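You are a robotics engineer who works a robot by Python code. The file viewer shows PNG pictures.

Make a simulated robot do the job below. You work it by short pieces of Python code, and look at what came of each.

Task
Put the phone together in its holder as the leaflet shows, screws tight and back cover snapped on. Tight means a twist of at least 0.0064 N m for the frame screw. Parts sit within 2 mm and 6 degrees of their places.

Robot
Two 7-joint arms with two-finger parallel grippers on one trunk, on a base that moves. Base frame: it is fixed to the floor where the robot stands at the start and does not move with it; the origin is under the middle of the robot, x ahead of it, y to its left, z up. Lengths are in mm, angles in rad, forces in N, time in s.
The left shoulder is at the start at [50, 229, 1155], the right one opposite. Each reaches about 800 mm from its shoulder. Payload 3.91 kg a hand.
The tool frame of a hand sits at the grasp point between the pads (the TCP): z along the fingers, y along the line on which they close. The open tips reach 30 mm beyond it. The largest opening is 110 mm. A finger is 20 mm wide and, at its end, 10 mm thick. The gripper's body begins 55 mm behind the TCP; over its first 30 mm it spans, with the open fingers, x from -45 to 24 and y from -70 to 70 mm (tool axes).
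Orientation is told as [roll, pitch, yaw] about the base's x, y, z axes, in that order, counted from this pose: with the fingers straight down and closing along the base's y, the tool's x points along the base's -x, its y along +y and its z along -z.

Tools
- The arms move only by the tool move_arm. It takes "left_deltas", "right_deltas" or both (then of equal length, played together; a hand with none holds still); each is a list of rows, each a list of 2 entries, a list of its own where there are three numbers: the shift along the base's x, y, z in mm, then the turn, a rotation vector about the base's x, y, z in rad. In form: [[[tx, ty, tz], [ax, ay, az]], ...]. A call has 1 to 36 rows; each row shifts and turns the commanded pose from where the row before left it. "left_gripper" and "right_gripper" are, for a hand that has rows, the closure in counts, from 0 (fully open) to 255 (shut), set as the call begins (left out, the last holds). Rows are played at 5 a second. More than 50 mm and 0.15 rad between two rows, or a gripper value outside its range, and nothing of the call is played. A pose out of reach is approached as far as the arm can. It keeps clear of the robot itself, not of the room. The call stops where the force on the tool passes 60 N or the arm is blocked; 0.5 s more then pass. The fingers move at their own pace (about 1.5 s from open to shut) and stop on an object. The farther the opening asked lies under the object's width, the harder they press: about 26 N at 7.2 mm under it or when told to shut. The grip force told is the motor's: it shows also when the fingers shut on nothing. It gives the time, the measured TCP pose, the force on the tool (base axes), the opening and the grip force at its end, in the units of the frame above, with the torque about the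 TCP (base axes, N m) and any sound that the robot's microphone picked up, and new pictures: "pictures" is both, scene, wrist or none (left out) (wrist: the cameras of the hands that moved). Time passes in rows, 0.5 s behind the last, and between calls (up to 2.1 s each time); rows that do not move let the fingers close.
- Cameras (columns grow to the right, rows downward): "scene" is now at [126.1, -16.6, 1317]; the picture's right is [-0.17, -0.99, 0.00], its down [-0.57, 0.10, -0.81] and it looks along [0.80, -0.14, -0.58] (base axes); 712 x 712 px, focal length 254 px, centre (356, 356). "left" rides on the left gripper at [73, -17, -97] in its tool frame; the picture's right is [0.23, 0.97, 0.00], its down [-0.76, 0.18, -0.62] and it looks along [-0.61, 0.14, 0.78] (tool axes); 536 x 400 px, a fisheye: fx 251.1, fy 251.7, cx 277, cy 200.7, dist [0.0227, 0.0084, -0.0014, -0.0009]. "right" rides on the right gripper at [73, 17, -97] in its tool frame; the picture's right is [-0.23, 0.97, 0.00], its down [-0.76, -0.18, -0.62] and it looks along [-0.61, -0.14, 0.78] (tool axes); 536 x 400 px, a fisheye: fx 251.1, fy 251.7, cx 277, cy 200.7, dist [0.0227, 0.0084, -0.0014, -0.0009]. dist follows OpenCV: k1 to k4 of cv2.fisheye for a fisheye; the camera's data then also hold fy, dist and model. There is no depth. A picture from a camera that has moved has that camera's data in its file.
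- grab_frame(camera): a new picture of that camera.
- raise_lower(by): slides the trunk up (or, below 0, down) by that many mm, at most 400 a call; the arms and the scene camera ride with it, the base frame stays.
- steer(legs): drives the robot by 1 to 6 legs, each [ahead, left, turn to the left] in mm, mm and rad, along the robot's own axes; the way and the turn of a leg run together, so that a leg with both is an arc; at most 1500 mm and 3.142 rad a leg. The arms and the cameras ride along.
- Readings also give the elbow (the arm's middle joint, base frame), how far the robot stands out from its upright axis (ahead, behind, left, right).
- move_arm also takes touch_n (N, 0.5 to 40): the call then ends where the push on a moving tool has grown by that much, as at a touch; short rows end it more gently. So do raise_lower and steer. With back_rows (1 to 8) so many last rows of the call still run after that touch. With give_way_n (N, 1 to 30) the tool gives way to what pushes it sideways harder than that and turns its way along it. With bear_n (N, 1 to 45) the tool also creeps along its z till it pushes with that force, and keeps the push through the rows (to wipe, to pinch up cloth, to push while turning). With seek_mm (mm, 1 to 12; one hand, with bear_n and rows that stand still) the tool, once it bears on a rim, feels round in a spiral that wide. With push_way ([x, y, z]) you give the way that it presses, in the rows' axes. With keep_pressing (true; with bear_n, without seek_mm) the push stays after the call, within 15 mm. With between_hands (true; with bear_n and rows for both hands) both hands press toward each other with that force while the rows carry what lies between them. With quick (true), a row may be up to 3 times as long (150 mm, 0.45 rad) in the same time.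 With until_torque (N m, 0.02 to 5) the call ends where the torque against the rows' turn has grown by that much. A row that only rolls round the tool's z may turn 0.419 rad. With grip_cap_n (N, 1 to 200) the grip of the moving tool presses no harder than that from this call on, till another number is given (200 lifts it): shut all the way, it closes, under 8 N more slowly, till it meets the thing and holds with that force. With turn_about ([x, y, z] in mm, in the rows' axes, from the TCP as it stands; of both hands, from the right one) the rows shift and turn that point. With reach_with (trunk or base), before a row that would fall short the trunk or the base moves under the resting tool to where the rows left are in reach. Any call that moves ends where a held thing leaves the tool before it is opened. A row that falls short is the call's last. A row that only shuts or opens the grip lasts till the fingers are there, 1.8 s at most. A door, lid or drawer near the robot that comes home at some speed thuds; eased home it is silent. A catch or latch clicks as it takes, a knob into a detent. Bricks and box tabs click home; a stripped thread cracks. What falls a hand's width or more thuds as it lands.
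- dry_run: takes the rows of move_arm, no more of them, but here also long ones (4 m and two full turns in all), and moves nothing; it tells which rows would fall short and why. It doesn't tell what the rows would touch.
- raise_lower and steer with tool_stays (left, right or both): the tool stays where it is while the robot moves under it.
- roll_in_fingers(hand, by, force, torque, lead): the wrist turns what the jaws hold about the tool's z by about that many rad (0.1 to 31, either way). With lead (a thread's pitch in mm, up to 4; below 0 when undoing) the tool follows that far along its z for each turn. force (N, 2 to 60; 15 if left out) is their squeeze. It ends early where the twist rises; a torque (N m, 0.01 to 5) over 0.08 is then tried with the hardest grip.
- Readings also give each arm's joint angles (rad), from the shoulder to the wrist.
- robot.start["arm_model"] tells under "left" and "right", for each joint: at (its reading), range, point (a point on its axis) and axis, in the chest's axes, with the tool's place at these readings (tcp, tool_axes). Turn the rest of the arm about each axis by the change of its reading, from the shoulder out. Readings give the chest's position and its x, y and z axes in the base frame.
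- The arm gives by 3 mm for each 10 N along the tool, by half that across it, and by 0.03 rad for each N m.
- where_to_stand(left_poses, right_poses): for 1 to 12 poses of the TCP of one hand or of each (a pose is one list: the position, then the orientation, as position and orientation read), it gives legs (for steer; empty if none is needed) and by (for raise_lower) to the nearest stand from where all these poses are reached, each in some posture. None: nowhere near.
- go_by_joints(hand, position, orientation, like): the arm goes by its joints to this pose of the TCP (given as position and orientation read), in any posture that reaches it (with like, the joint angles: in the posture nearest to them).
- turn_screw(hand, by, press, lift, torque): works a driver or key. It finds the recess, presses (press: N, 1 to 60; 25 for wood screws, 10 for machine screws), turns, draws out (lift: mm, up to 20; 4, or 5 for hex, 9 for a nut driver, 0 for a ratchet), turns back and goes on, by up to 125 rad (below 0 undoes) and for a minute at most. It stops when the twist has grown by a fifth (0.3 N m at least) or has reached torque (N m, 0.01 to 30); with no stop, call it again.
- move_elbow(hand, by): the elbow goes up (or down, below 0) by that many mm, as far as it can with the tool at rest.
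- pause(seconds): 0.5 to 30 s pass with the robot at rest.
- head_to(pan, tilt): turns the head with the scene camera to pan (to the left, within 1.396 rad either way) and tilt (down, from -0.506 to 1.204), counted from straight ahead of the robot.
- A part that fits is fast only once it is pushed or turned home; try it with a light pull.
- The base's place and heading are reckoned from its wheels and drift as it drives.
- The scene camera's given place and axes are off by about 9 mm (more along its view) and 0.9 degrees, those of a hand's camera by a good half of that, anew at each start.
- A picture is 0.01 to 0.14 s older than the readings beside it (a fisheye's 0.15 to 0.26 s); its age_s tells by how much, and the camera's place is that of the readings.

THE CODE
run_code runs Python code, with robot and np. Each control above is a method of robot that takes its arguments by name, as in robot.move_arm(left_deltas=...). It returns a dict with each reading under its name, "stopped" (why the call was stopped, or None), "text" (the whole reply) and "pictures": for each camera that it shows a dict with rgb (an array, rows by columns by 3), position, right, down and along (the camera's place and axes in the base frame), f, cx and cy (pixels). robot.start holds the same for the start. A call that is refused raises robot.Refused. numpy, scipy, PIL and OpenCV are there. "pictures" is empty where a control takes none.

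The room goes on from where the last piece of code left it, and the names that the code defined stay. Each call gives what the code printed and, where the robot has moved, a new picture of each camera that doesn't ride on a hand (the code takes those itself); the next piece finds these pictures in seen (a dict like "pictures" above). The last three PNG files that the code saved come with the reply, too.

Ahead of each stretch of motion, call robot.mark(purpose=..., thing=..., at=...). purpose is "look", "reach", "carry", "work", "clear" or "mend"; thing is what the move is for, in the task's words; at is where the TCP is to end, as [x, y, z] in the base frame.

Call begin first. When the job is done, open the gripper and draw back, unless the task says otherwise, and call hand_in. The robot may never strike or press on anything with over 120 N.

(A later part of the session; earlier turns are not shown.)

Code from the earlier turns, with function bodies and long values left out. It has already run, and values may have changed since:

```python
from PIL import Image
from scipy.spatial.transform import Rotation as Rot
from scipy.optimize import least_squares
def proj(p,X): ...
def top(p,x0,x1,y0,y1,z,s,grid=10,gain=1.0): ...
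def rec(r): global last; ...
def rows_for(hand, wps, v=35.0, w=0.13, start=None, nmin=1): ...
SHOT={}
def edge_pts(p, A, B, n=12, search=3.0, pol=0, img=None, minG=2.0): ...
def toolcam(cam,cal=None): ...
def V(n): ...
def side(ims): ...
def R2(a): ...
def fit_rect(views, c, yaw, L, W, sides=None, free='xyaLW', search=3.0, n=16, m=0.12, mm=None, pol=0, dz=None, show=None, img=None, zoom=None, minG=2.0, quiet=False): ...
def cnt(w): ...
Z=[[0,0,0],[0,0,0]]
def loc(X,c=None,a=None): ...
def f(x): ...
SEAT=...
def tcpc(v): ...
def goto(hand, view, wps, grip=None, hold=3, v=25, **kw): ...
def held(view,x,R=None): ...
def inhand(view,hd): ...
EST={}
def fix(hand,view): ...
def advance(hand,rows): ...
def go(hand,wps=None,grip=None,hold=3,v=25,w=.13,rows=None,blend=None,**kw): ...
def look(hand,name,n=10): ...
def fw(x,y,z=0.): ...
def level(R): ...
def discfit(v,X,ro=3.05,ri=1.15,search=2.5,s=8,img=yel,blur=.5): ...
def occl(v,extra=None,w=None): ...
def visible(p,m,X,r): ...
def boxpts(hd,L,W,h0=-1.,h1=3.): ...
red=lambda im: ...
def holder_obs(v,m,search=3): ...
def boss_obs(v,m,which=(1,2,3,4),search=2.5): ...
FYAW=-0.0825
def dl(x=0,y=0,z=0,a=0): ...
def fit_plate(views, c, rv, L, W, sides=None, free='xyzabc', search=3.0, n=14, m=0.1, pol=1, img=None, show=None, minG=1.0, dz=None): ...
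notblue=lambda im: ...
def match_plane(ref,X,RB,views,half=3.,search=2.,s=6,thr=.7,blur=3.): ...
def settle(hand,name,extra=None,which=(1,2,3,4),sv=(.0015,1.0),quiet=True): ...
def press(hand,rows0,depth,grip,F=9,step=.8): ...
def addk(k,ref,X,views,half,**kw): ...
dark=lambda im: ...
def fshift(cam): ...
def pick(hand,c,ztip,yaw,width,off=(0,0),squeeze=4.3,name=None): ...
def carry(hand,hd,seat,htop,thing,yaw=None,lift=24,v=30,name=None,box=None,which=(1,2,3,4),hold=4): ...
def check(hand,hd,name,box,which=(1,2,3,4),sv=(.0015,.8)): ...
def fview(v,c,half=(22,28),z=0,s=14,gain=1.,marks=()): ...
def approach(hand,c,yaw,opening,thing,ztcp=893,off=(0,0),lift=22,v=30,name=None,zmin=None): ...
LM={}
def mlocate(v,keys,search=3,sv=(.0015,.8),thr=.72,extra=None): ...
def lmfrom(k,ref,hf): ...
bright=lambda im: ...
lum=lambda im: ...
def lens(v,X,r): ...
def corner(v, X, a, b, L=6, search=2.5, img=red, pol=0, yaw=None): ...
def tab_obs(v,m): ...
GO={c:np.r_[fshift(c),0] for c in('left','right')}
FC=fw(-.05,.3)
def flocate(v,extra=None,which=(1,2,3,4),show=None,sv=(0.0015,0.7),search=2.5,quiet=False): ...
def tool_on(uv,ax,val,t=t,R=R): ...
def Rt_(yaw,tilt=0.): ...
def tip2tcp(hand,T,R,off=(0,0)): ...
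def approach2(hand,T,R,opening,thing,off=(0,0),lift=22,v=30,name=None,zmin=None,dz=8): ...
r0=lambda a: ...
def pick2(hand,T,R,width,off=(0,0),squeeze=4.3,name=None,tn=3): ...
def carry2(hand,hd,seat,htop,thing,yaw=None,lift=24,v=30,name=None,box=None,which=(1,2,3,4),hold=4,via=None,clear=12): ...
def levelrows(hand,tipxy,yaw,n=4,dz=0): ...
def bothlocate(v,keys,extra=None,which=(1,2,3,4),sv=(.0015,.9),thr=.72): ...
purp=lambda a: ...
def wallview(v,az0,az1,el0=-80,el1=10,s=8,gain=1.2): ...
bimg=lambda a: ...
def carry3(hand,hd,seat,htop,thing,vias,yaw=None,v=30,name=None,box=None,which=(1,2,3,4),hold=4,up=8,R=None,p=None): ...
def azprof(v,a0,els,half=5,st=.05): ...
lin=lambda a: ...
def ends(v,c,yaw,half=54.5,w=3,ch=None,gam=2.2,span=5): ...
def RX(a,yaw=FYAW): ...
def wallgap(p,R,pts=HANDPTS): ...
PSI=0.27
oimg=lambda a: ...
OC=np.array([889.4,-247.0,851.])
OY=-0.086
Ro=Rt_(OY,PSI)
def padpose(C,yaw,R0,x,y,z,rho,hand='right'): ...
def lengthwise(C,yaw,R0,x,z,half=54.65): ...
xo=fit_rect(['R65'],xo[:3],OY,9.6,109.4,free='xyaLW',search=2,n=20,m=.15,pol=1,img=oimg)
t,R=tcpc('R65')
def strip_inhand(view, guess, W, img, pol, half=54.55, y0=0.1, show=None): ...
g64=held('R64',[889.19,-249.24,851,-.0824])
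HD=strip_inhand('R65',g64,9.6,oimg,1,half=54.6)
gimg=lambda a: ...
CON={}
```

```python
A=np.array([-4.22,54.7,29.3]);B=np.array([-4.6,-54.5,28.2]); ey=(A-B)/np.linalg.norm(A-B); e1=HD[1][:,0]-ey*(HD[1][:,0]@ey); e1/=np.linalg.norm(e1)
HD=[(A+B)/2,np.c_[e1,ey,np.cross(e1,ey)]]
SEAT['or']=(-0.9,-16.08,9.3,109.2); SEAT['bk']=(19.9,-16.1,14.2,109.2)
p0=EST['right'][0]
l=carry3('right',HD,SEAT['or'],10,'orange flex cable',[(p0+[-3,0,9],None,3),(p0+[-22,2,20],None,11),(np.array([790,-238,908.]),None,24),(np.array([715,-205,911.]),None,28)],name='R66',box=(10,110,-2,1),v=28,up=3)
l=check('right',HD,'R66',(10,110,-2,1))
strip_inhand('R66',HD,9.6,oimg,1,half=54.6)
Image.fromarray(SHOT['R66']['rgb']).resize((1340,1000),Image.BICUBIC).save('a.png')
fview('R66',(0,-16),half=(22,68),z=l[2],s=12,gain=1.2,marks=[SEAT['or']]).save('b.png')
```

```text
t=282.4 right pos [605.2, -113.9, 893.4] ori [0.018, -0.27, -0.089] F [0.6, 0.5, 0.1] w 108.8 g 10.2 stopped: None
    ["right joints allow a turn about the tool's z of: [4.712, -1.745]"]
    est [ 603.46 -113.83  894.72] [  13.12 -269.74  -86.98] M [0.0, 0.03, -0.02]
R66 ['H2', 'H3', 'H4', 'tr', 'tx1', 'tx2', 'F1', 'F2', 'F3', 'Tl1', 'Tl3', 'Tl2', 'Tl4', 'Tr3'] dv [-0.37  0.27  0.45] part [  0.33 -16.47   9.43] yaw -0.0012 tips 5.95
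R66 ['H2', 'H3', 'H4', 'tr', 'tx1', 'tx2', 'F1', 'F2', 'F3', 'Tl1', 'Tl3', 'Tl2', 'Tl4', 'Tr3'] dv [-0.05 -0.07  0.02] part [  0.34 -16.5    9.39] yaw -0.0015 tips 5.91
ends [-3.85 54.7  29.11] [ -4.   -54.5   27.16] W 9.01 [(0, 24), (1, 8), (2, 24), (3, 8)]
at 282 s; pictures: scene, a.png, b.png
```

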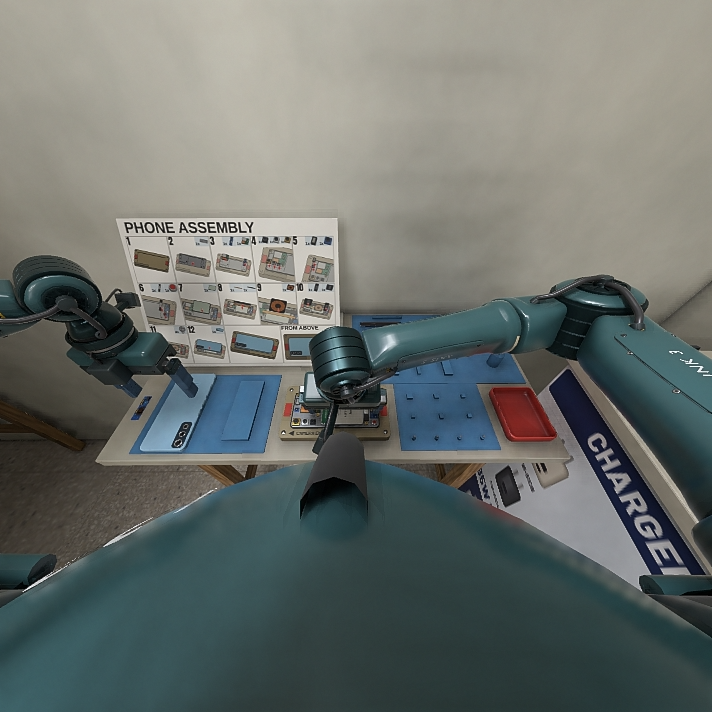

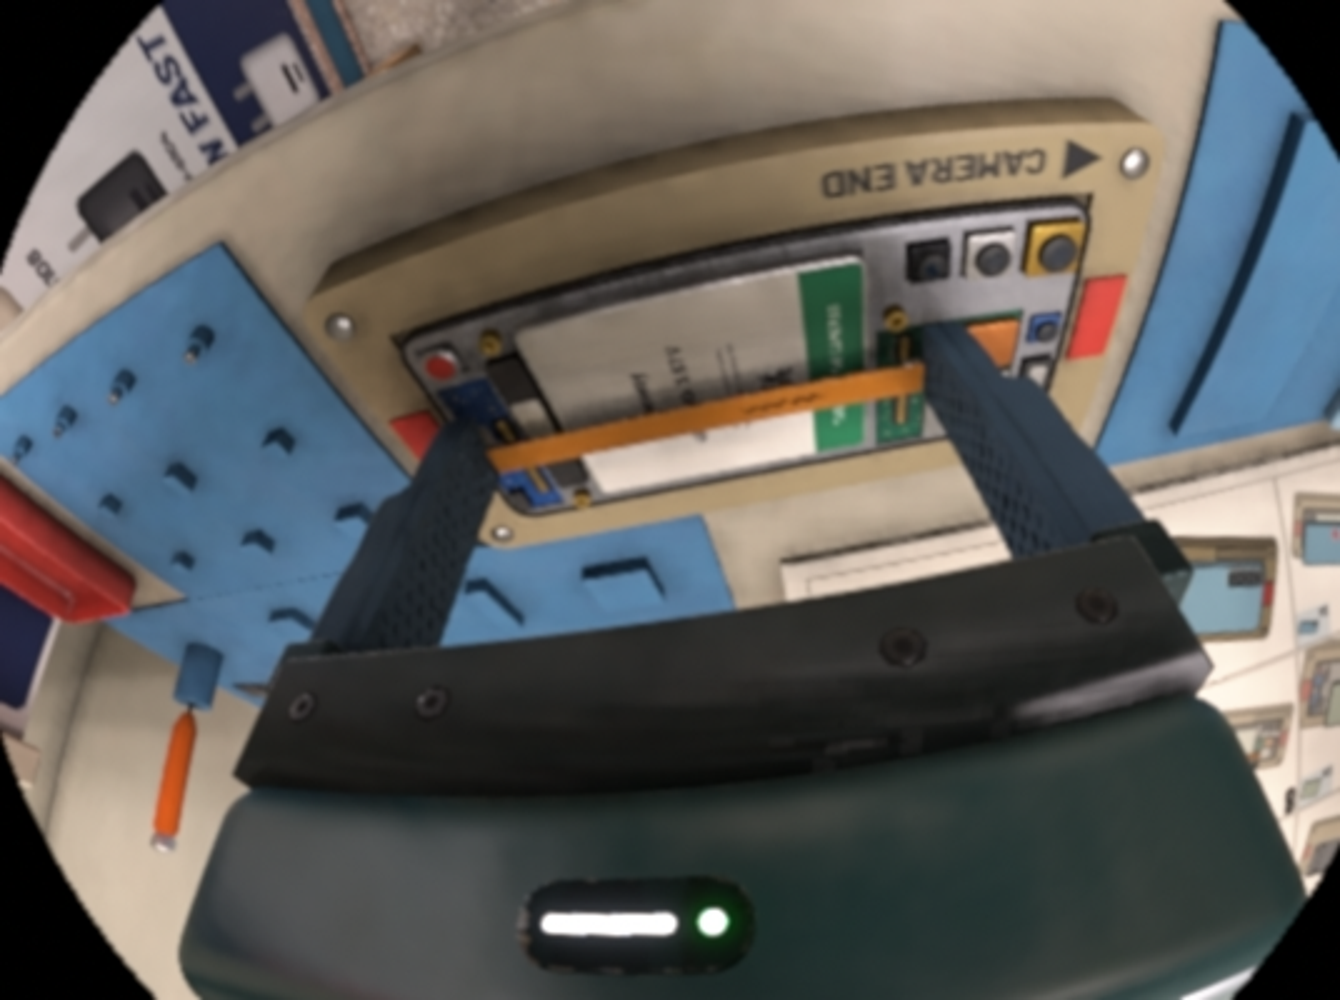

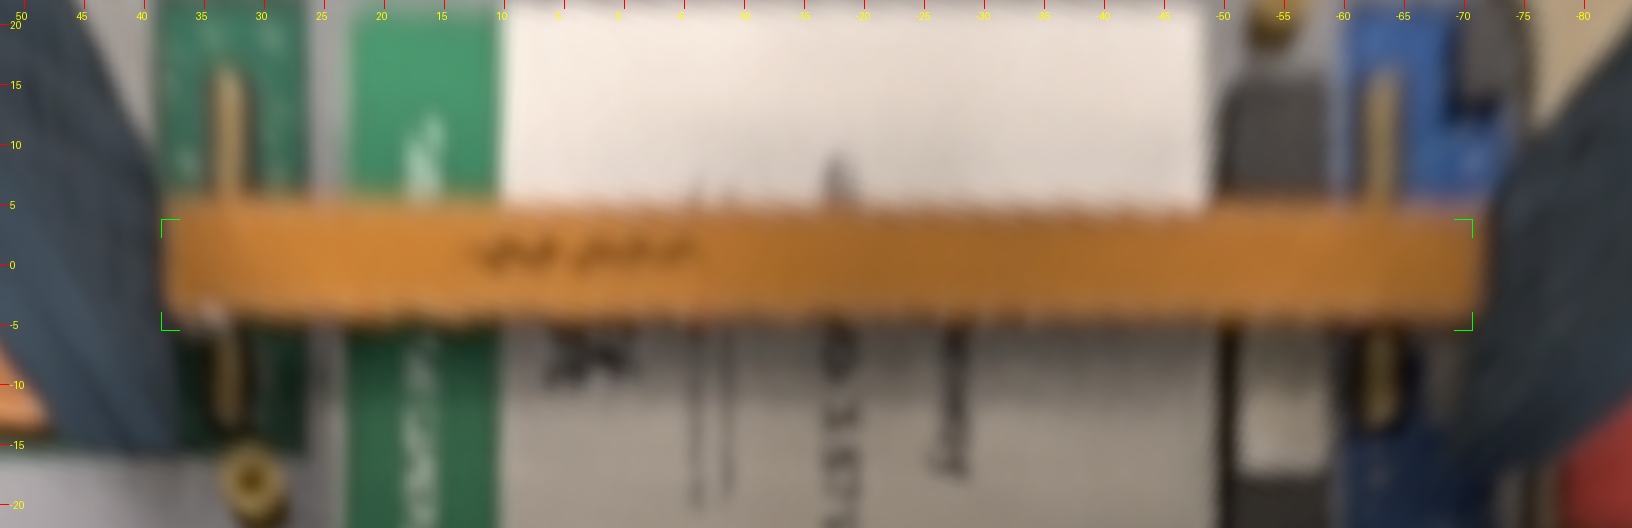

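```python
r=go('right',rows=[dl(-.55,.2,-1.3),dl(-.5,.2,-1.2),dl(-.1,0,-.8),dl(z=-.6),dl(z=-.4)],hold=3,touch_n=2.5)
l=check('right',HD,'R67',(10,110,-2,1))
t,R=tcpc('R67'); print([loc(t+R@[xx,sy*55+.1,30],FC,FYAW) for xx in(10.7,0) for sy in(1,-1)])
fview('R67',(0,-16),half=(22,68),z=l[2],s=12,gain=1.2,marks=[SEAT['or']]).save('b.png')
```

```text
t=284.2 right pos [603.6, -112.4, 890.4] ori [0.016, -0.27, -0.089] F [0.3, 0.1, 0.1] w 108.8 g 9.9 stopped: stopped in row 7 (right hand): the force on the tool changed by as much as was asked; the commanded pose now lies on the row's line, as far along as the tool got
    ["right joints allow a turn about the tool's z of: [4.712, -1.745]", "stopped in row 7 (right hand): the force on the tool changed by as much as was asked; the commanded pose now lies on the row's line, as far along as the tool got"]
    est [ 602.76 -113.9   890.4 ] [  14.54 -270.86  -88.54] M [-0.01, -0.04, 0.0]
R67 ['H2', 'H3', 'H4', 'tr', 'tx1', 'tx2', 'F1', 'F2', 'F3', 'Tl1', 'Tl3', 'Tl2', 'Tl4', 'Tr3'] dv [ 0.17  0.09 -0.43] part [ -1.03 -15.87   5.51] yaw -0.0014 tips 2.02
[array([-15.14,  39.23,   1.04]), array([-15.37, -70.76,  -0.52]), array([-4.83, 39.16,  3.9 ]), array([ -5.06, -70.82,   2.35])]
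at 284 s; pictures: scene, b.png
```

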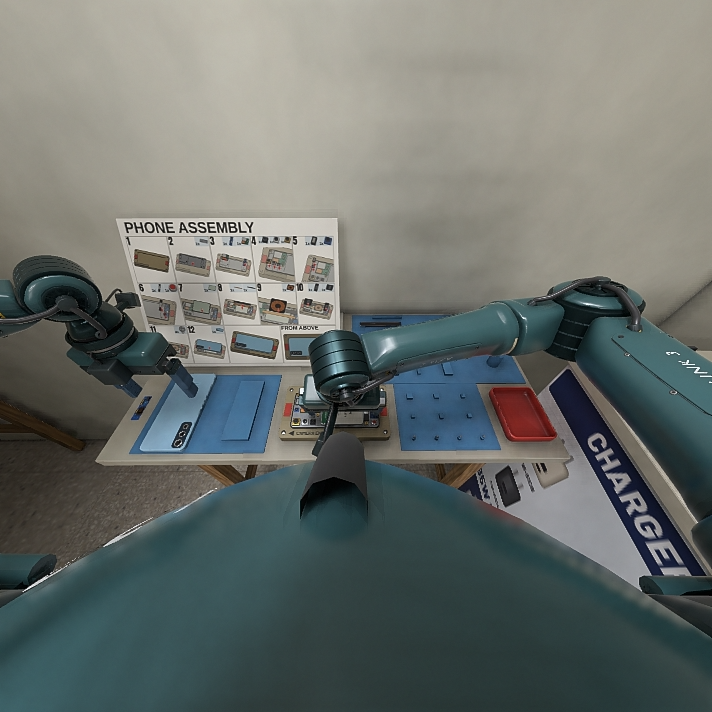

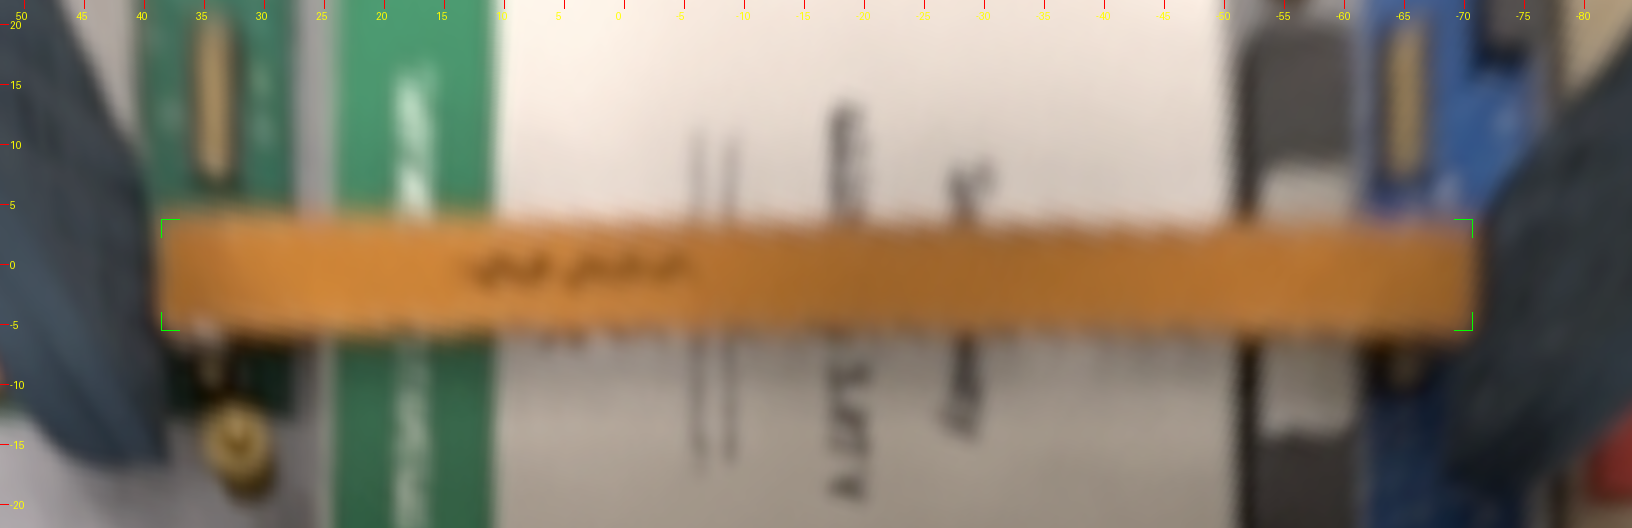

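```python
robot.mark(purpose='clear',thing='orange flex cable',at=list(map(float,EST['right'][0]+[0,0,7])))
r=go('right',rows=[Z]*3+[dl(z=1.2),dl(z=1.8),dl(z=2.2),dl(z=1.8)],grip=0,hold=3)
look('right','R68'); flocate('R68',quiet=True); fix('right','R68'); print(loc(EST['right'][0]+EST['right'][1]@[0,0,30],FC,FYAW))
x=fit_rect(['R68'],fw(-.9,-16.1,3.4),FYAW,9.4,109.3,free='xyaLW',search=2.5,n=20,m=.1,pol=1,img=oimg); print(loc(x[:3],FC,FYAW),x[3]-FYAW)
fview('R68',(0,-16),half=(22,68),z=3.4,s=12,gain=1.2,marks=[SEAT['or']]).save('b.png')
```

```text
t=286.4 right pos [603.7, -112.4, 897.4] ori [0.016, -0.27, -0.087] F [-0.3, -0.7, 0.1] w 110.0 g 0.0 stopped: None
    ["right joints allow a turn about the tool's z of: [4.538, -1.745]"]
    est [ 602.55 -113.66  897.77] [  14.68 -271.23  -88.51] M [0.01, -0.02, 0.0]
[ -5.11 -15.84   9.87]
rect c [ 614.68 -114.12  862.15] yaw -0.0795 L 8.04 W 109.52 med res 0.18 [('R68', '+x', 20), ('R68', '+y', 20), ('R68', '-x', 20), ('R68', '-y', 20)]
[ -0.86 -15.79   3.4 ] 0.003003407798888136
at 286 s; pictures: scene, b.png
```

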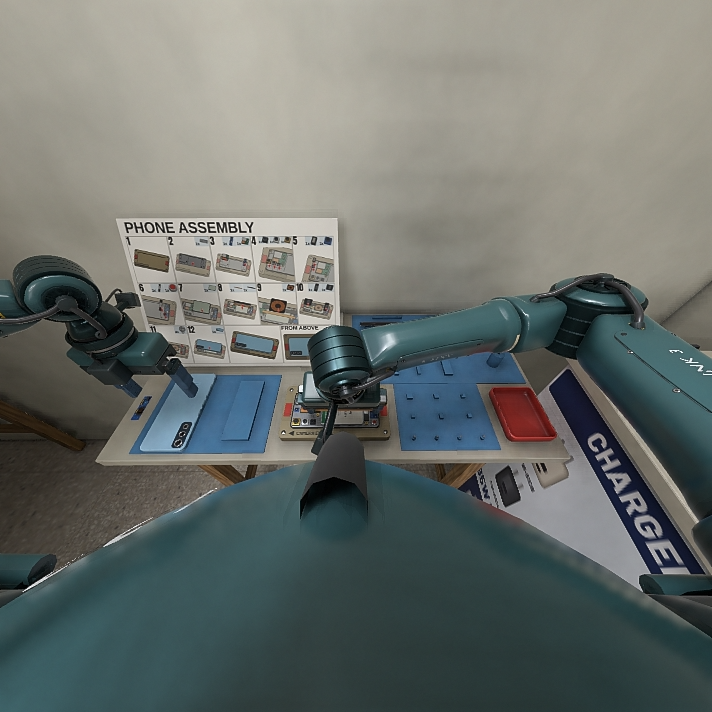

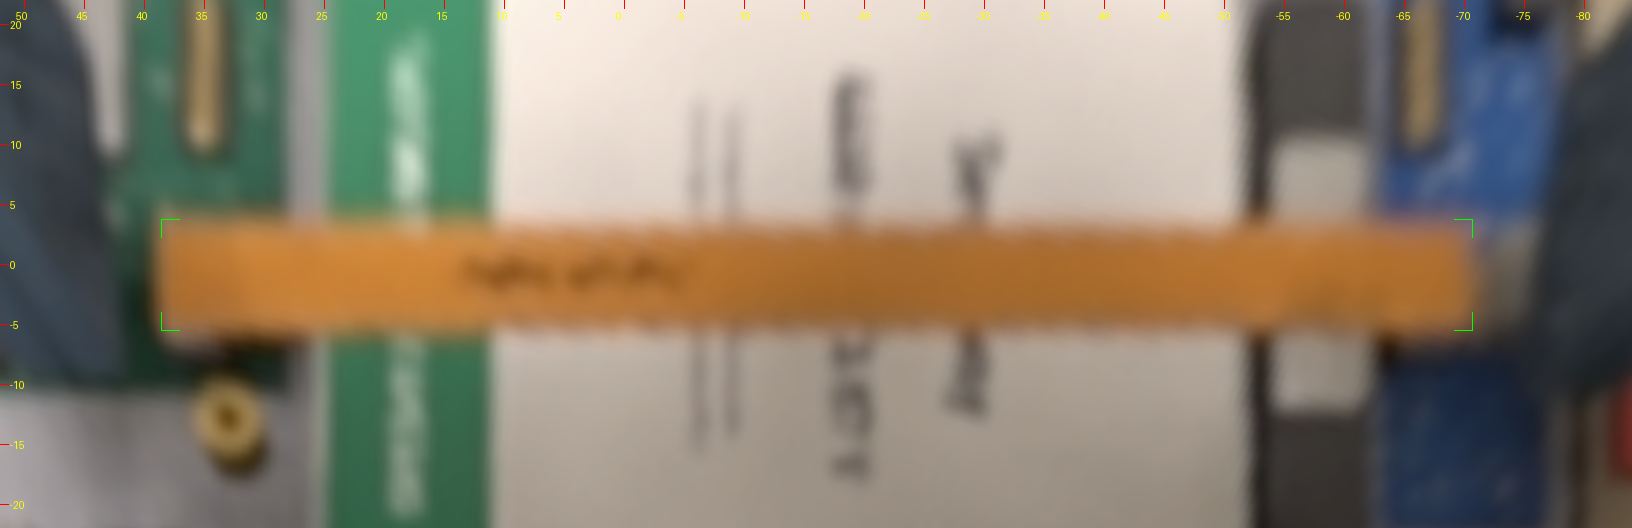

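```python
robot.mark(purpose='work',thing='orange flex cable',at=list(map(float,fw(1.5,-16.1,33.4))))
r=press('right',levelrows('right',(2,-16.1),FYAW,5,-2.5),8,cnt(93),F=10)
print(r.get('heard'),loc(EST['right'][0]-[0,0,30],FC,FYAW))
```

```text
t=290.3 right pos [618.8, -115.0, 891.7] ori [-0.001, 0.002, -0.085] F [-0.4, 0.2, -0.7] w 93.1 g 0.1 stopped: stopped in row 15 (right hand): the force on the tool changed by as much as was asked; the commanded pose now lies on the row's line, as far along as the tool got
    ["right joints allow a turn about the tool's z of: [4.712, -1.396]", "stopped in row 15 (right hand): the force on the tool changed by as much as was asked; the commanded pose now lies on the row's line, as far along as the tool got"]
    est [ 618.18 -114.92  891.7 ] [  0.    0.  -82.5] M [-0.01, -0.01, 0.0]
None [  2.7  -16.29   2.95]
at 290 s; pictures: scene
```

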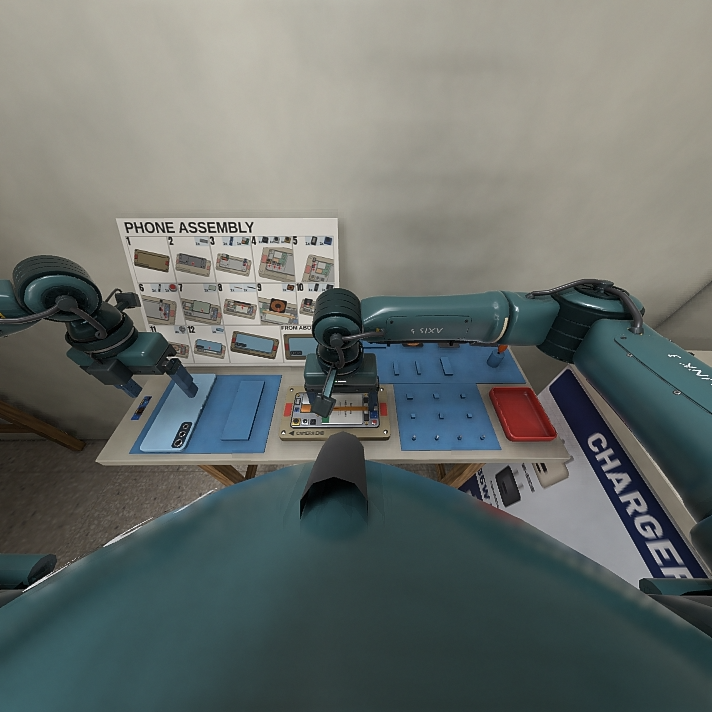

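```python
print(last['text'])
look('right','R69'); o=flocate('R69',quiet=True,sv=(.0015,1.2)); fix('right','R69'); print(loc(EST['right'][0]+EST['right'][1]@[0,0,30],FC,FYAW))
x=fit_rect(['R69'],fw(-.9,-16.1,3.2),FYAW,9.4,80,free='xaL',sides=['+x','-x'],search=2.5,n=20,m=.1,pol=1,img=oimg); print(loc(x[:3],FC,FYAW),x[3]-FYAW)
fview('R69',(0,-16),half=(36,68),z=3.0,s=12,gain=1.2,marks=[SEAT['or']]).save('b.png')
Image.fromarray(SHOT['R69']['rgb']).resize((1340,1000),Image.BICUBIC).save('a.png')
```

```text
time_s: 290.3
left_position: [649.4, 205.1, 934.6]
left_orientation: [-0.004, 0.002, 3.05]
left_force: [-0.5, 0.4, 0.7]
left_moment: [0.0, 0.01, -0.04]
left_gripper_width: 91.5
left_grip_force: 0.1
left_joint angles: [1.504, 1.377, -1.6, 2.126, -1.635, 1.499, 0.757]
left_elbow: [432.1, 415.0, 1147.6]
right_position: [618.8, -115.0, 891.7]
right_orientation: [-0.001, 0.002, -0.085]
right_force: [-0.4, 0.2, -0.7]
right_moment: [-0.01, -0.01, 0.0]
right_gripper_width: 93.1
right_grip_force: 0.1
right_joint angles: [1.351, 0.23, -1.58, 1.826, -1.791, 1.567, -1.559]
right_elbow: [574.8, -411.7, 1085.2]
right joints allow a turn about the tool's z of: [4.712, -1.396]
trunk travel left (down, up): [-374.0, 129.0]
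robot x, y, heading: [259.1, -97.7, -0.092]
stands out: [462.0, 295.0, 592.0, 328.0]
chest position: [258.3, -100.1, 1154.1]
chest axes: [[0.9953, -0.0964, 0.0], [0.0964, 0.9953, 0.0001], [0.0, -0.0001, 1.0]]
head pan, tilt: [0.0, 0.85]
stopped in row 15 (right hand): the force on the tool changed by as much as was asked; the commanded pose now lies on the row's line, as far along as the tool got
[  2.56 -15.45   3.18]
rect c [ 614.82 -114.43  861.95] yaw -0.0843 L 7.91 W 80.00 med res 0.20 [('R69', '+x', 20), ('R69', '-x', 20)]
[ -0.69 -16.08   3.2 ] -0.0017596732876697246
at 290 s; pictures: b.png, a.png
```

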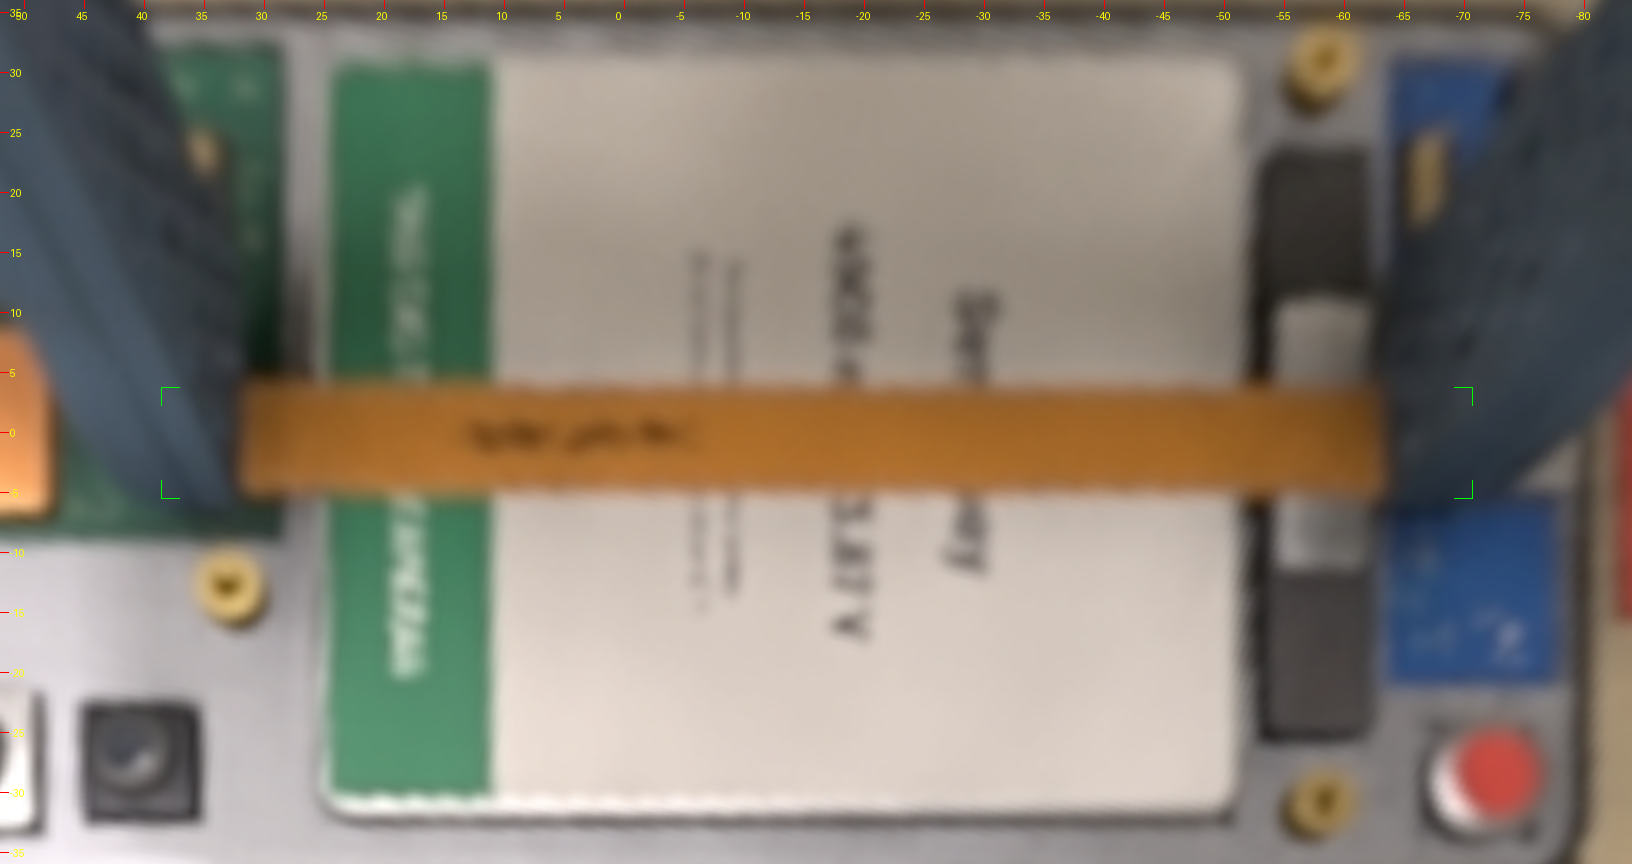

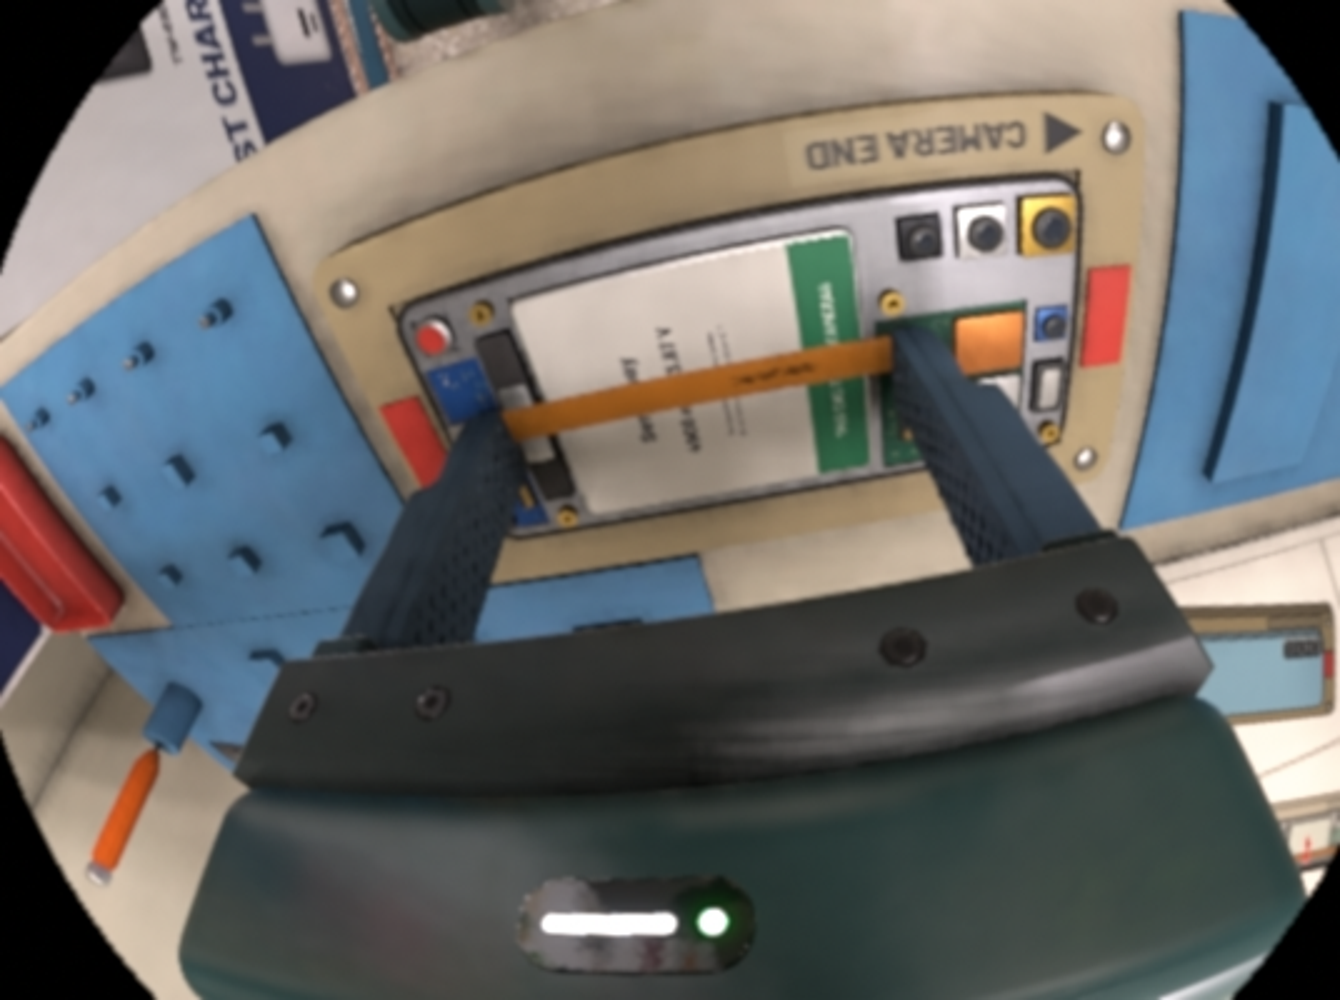

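```python
robot.mark(purpose='work',thing='orange flex cable',at=list(map(float,fw(2,-16.1,33))))
r=press('right',[],8,None,F=19,step=.7)
print(r.get('heard'),loc(EST['right'][0]-[0,0,30],FC,FYAW))
```

```text
t=292.8 right pos [618.4, -115.2, 891.4] ori [0.003, -0.002, -0.084] F [-0.2, -0.5, 18.0] w 93.1 g 0.0 stopped: None
    ["right joints allow a turn about the tool's z of: [4.712, -1.396]", 'heard: snap']
    est [ 618.12 -114.06  883.53] [ -0.23   0.12 -83.26] M [-0.1, 0.08, -0.02]
snap [  2.56 -15.44  -5.22]
at 293 s; pictures: scene
```

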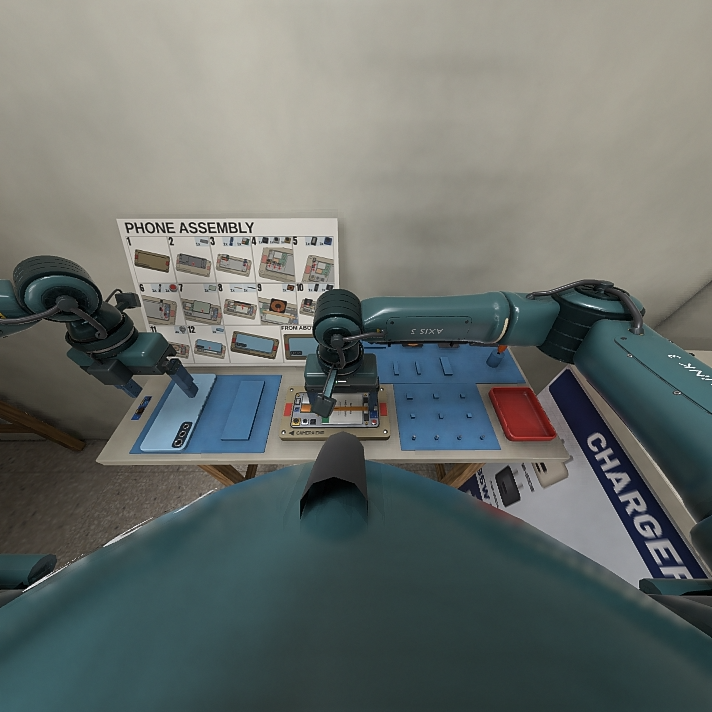

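```python
r=go('right',rows=[[[0,0,-.8],list(map(float,R2(FYAW)@[-.002,0,0]))]]*2,hold=1)
print(r.get('heard'))
```

```text
t=293.5 right pos [618.4, -115.2, 891.3] ori [0.003, -0.002, -0.084] F [-0.9, -1.4, 22.7] w 93.1 g 0.1 stopped: None
    ["right joints allow a turn about the tool's z of: [4.712, -1.396]"]
    est [ 618.12 -114.06  881.93] [ -4.23   0.11 -83.26] M [-0.14, 0.11, -0.02]
None
at 294 s; pictures: scene
```

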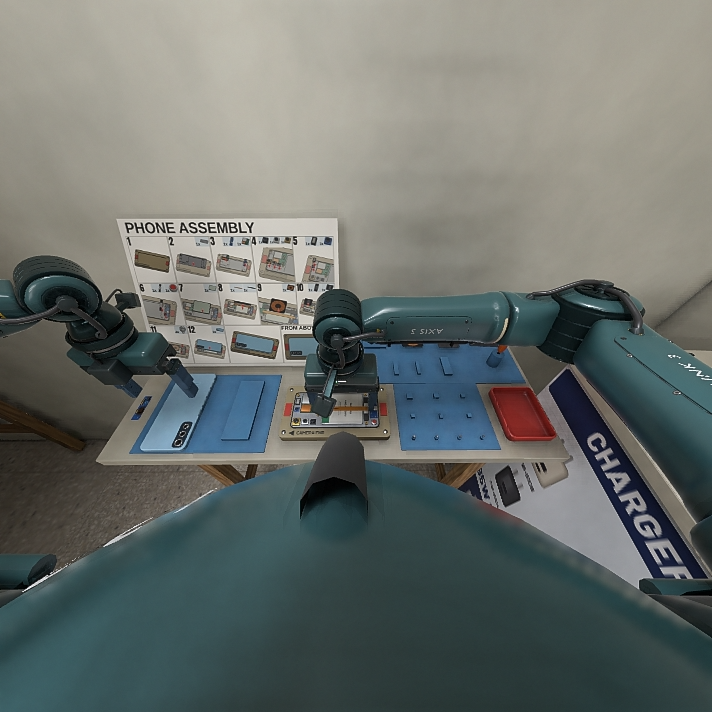

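```python
KC=np.array([862.4,-224.5,851.]); KY=-0.085; PSK=0.1; Rk=Rt_(KY,PSK); Rk1=RX(-.045,KY)@Rk
ppre=tip2tcp('right',KC+R2(KY)@[-1,1.6,8.0],Rk1); print(ppre,wallgap(ppre,Rk1))
robot.mark(purpose='reach',thing='black flex cable',at=list(map(float,ppre-[0,0,10])))
p0=EST['right'][0]
WP=[(p0+[0,0,17],None,9),(p0+[14,-14,29],None,15),(np.array([720,-202,912.]),Rt_(KY,.04),30),(np.array([800,-218,906.]),Rt_(KY,.08),28),(ppre+[-24,2,10],Rk1,20),(ppre+[-6,0,4],Rk1,9),(ppre,Rk1,4)]
for w in WP[2:]: print(wallgap(w[0],w[1]))
go('right',WP,grip=0,hold=4); look('right','R70')
LM['coil3']=('R63',np.array([799.46,-292.56,851.3]),14); LM['blk']=('R63',np.array([864.1,-204,851.]),9); LM['st9']=('R63',np.array([829,-178,849.5]),7); LM['st10']=('R63',np.array([823,-232,849.5]),7)
bothlocate('R70',['lab','coil3','blk','st9','st10'],thr=.6)
kimg=lambda a:a[...,2].astype(float)
xk=fit_rect(['R70'],KC,KY,14.5,109,free='xyaLW',search=2,n=20,m=.15,pol=-1,img=kimg)
t,R=tcpc('R70')
for sy in(1,-1): print('pad',[loc(t+R@[xx,sy*55+.1,30],xk[:3],xk[3]) for xx in(10.7,0,-9.3)])
Image.fromarray(SHOT['R70']['rgb']).resize((1340,1000),Image.BICUBIC).save('a.png')
```

```text
[ 859.34 -221.47  888.9 ] (np.float64(14.5), array([ -59.9,   -3.5, -190. ]), 'maxY', np.float64(-28.2))
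(np.float64(143.4), array([ -59.9,   -3.5, -190. ]), 'maxY', np.float64(-36.7))
(np.float64(70.1), array([ -59.9,   -3.5, -190. ]), 'maxY', np.float64(-32.0))
(np.float64(38.6), array([ -59.9,   -3.5, -190. ]), 'maxY', np.float64(-28.2))
(np.float64(20.5), array([ -59.9,   -3.5, -190. ]), 'maxY', np.float64(-28.7))
(np.float64(14.5), array([ -59.9,   -3.5, -190. ]), 'maxY', np.float64(-28.2))
t=298.0 right pos [860.2, -221.9, 887.6] ori [-0.042, -0.096, -0.078] F [0.0, 0.4, 0.1] w 109.6 g 0.1 stopped: None
    ["right joints allow a turn about the tool's z of: [5.585, -0.524]"]
    est [ 859.6  -221.6   888.51] [-44.26 -98.73 -79.74] M [0.0, -0.01, 0.03]
['lab', 'coil3', 'blk', 'st9', 'st10']
R70 dv [-0.01 -0.24 -0.14] [-0.4  -0.21  0.33] pt res [0.12 0.04 0.17 0.56 0.32] edge rms 0.00 tcp [ 859.54 -222.04  888.14]
rect c [ 862.36 -224.29  851.  ] yaw -0.0862 L 14.93 W 108.86 med res 0.11 [('R70', '+x', 20), ('R70', '+y', 20), ('R70', '-x', 20), ('R70', '-y', 20)]
pad [array([-10.8 ,  55.65,   3.82]), array([-0.15, 55.72,  4.87]), array([ 9.1 , 55.78,  5.79])]
pad [array([-10.57, -54.24,   8.69]), array([  0.07, -54.17,   9.74]), array([  9.33, -54.11,  10.66])]
at 298 s; pictures: scene, a.png
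```

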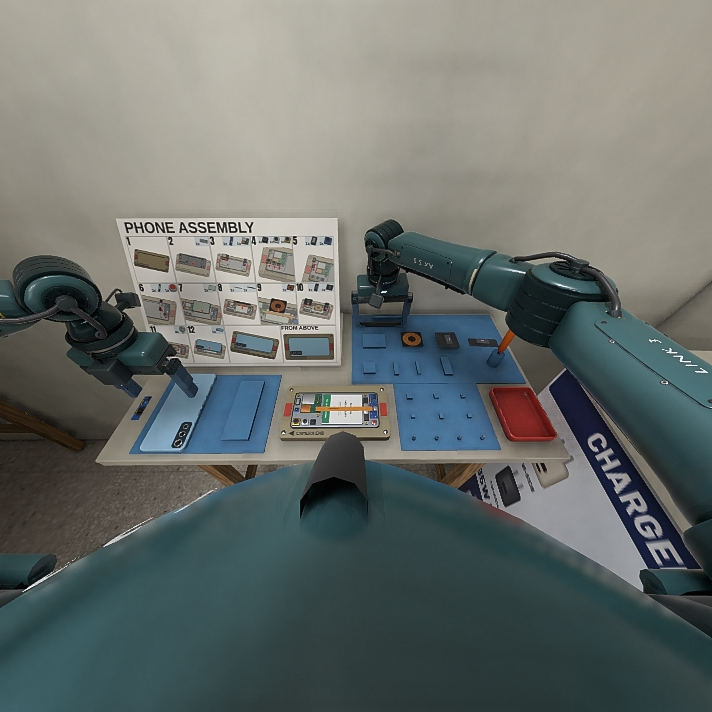

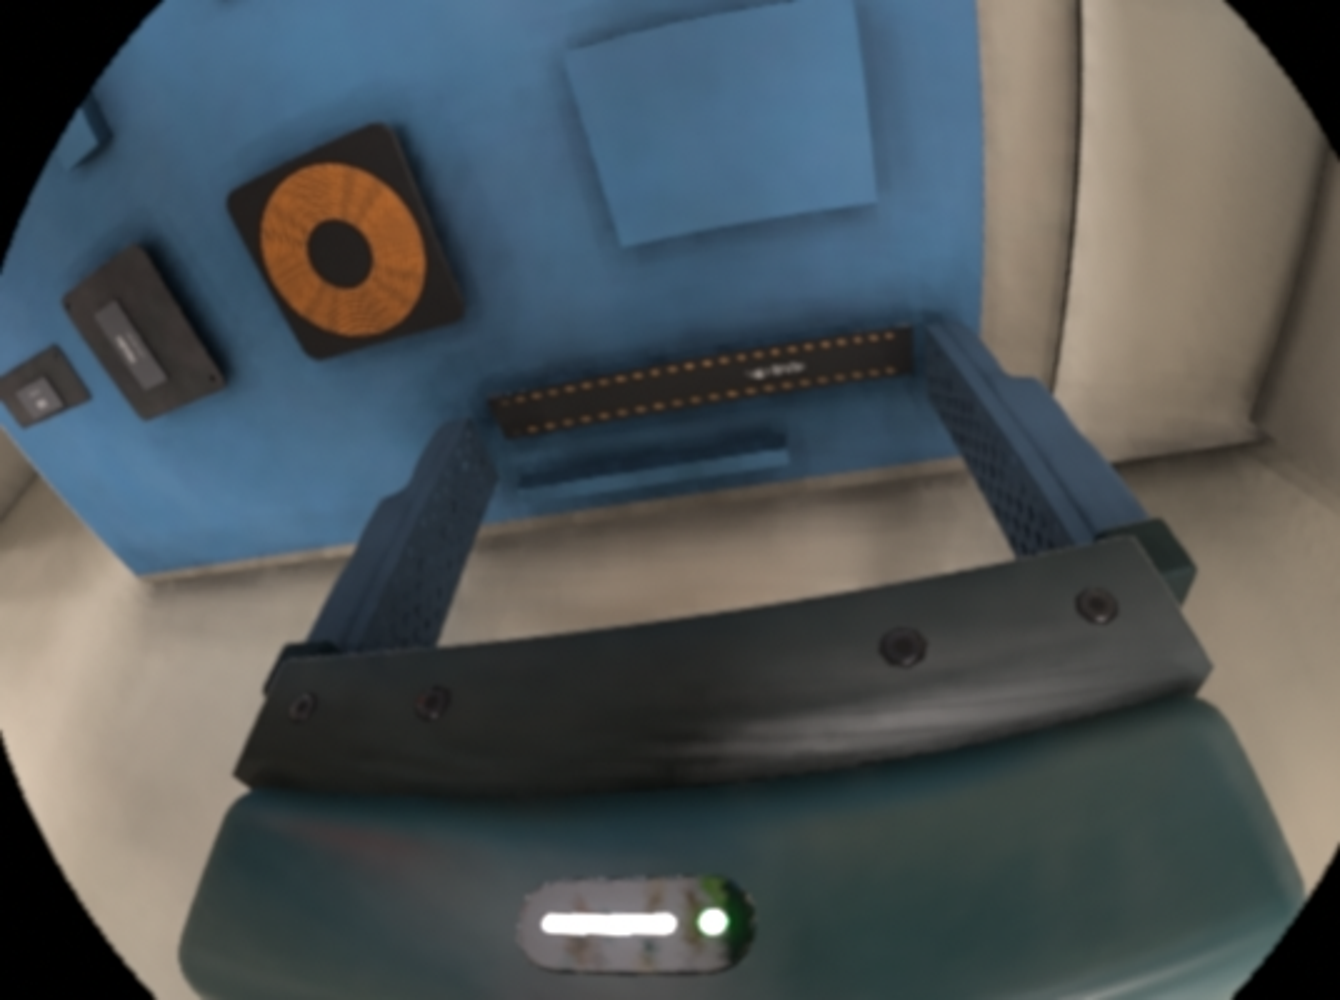

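```python
KC=xk[:3].copy(); KY=-0.0858; Rk=Rt_(KY,PSK)
r=lengthwise(KC,KY,Rk,-.6,-2.6)
look('right','R71'); bothlocate('R71',['lab','coil3','st9','st10'],thr=.6)
xk=fit_rect(['R71'],KC+[0,-3,0],KY,14.8,108.9,free='xyaLW',search=2,n=20,m=.15,pol=-1,img=kimg)
t,R=tcpc('R71')
for sy in(1,-1): print('pad',[loc(t+R@[xx,sy*55+.1,30],xk[:3],xk[3]) for xx in(10.7,0,-9.3)])
top(V('R71'),840,890,-303,-153,851,11,grid=10,gain=1.5).save('b.png')
```

```text
gap (np.float64(14.2), array([ -59.9,   -3.5, -190. ]), 'maxY', np.float64(-28.0)) (np.float64(14.2), array([ -59.9,   -3.5, -190. ]), 'maxY', np.float64(-36.7))
t=302.6 right pos [860.2, -228.1, 878.4] ori [-0.004, -0.098, -0.084] F [-0.1, -0.2, 0.4] w 109.6 g 0.0 stopped: None
    ["right joints allow a turn about the tool's z of: [5.585, -0.524]"]
    est [ 859.15 -227.66  878.32] [  -0.  -100.   -85.8] M [0.01, 0.02, 0.0]
['lab', 'coil3', 'st9', 'st10']
R71 dv [-0.35 -0.52 -0.11] [ 0.23  1.2  -0.07] pt res [0.57 0.12 0.32 0.59] edge rms 0.00 tcp [ 860.   -227.79  879.24]
rect c [ 861.96 -227.89  851.  ] yaw -0.0994 L 15.01 W 110.66 med res 0.12 [('R71', '+x', 20), ('R71', '+y', 20), ('R71', '-x', 20), ('R71', '-y', 19)]
pad [array([-10.34,  54.88,  -2.71]), array([ 0.31, 55.03, -1.64]), array([ 9.56, 55.15, -0.71])]
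pad [array([ -8.87, -55.11,  -2.65]), array([  1.77, -54.96,  -1.58]), array([ 11.03, -54.84,  -0.65])]
at 303 s; pictures: scene, b.png
```

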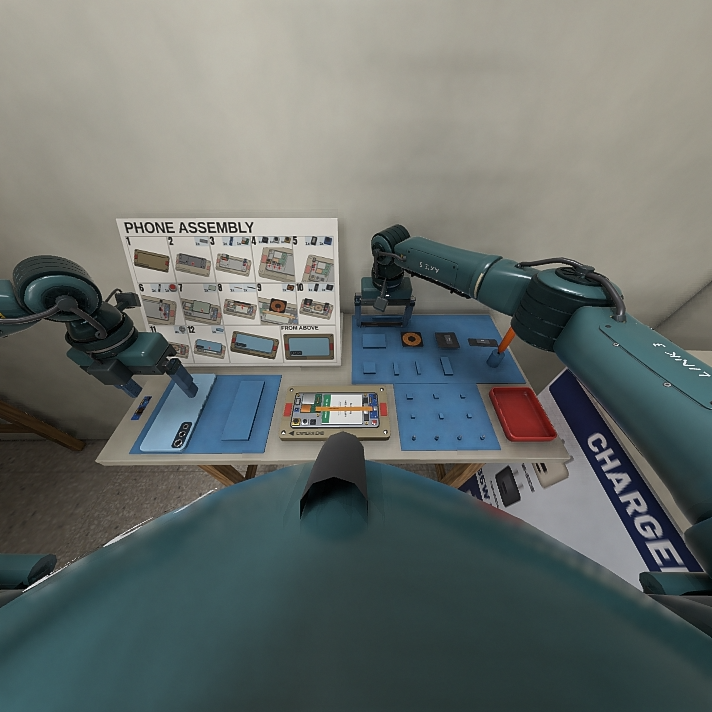

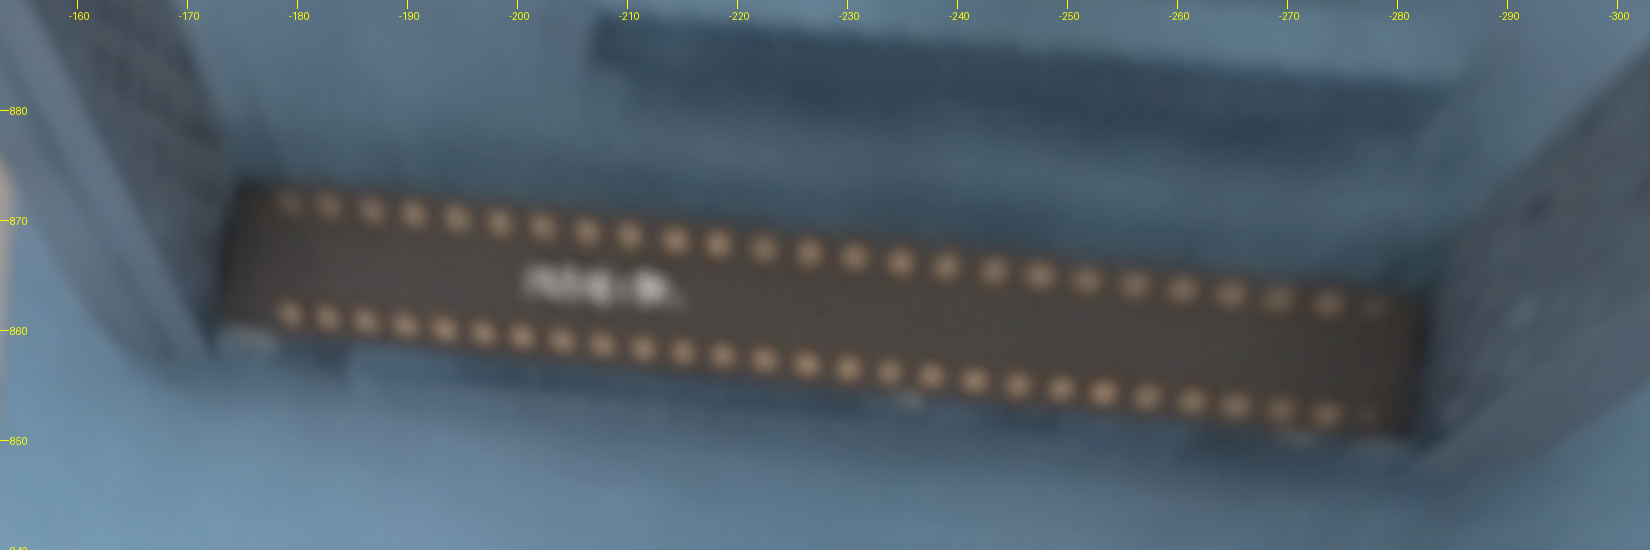

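```python
r=go('right',rows=[Z]*4,grip=cnt(105.6),hold=0)
look('right','R72'); bothlocate('R72',['lab','coil3','st9','st10'],thr=.6)
xk=fit_rect(['R72'],xk[:3],xk[3],14.8,109.2,free='xyaL',sides=['+x','-x'],search=2,n=20,m=.15,pol=-1,img=kimg)
top(V('R72'),840,890,-303,-153,851,11,grid=10,gain=1.5).save('b.png')
HD=list(held('R72',[xk[0],xk[1],851,xk[3]])); print(HD[0],Rot.from_matrix(Rk@HD[1]).as_euler('xyz'))
```

```text
t=303.8 right pos [860.2, -228.2, 878.7] ori [0.005, -0.1, -0.085] F [-0.4, 0.7, -0.1] w 108.7 g 10.0 stopped: None
    ["right joints allow a turn about the tool's z of: [5.585, -0.524]"]
    est [ 860.   -227.79  879.24] [  -0.52 -100.23  -86.04] M [-0.04, -0.03, 0.02]
['lab', 'coil3', 'st9', 'st10']
R72 dv [-0.03 -0.26  1.  ] [ 0.24 -0.08  0.36] pt res [0.44 0.2  0.33 0.28] edge rms 0.00 tcp [ 860.25 -227.64  878.94]
rect c [ 862.33 -224.42  851.  ] yaw -0.1018 L 14.96 W 109.20 med res 0.13 [('R72', '+x', 20), ('R72', '-x', 20)]
[ 1.02  3.39 27.98] [ 0.   0.  -0.1]
at 304 s; pictures: scene, b.png
```

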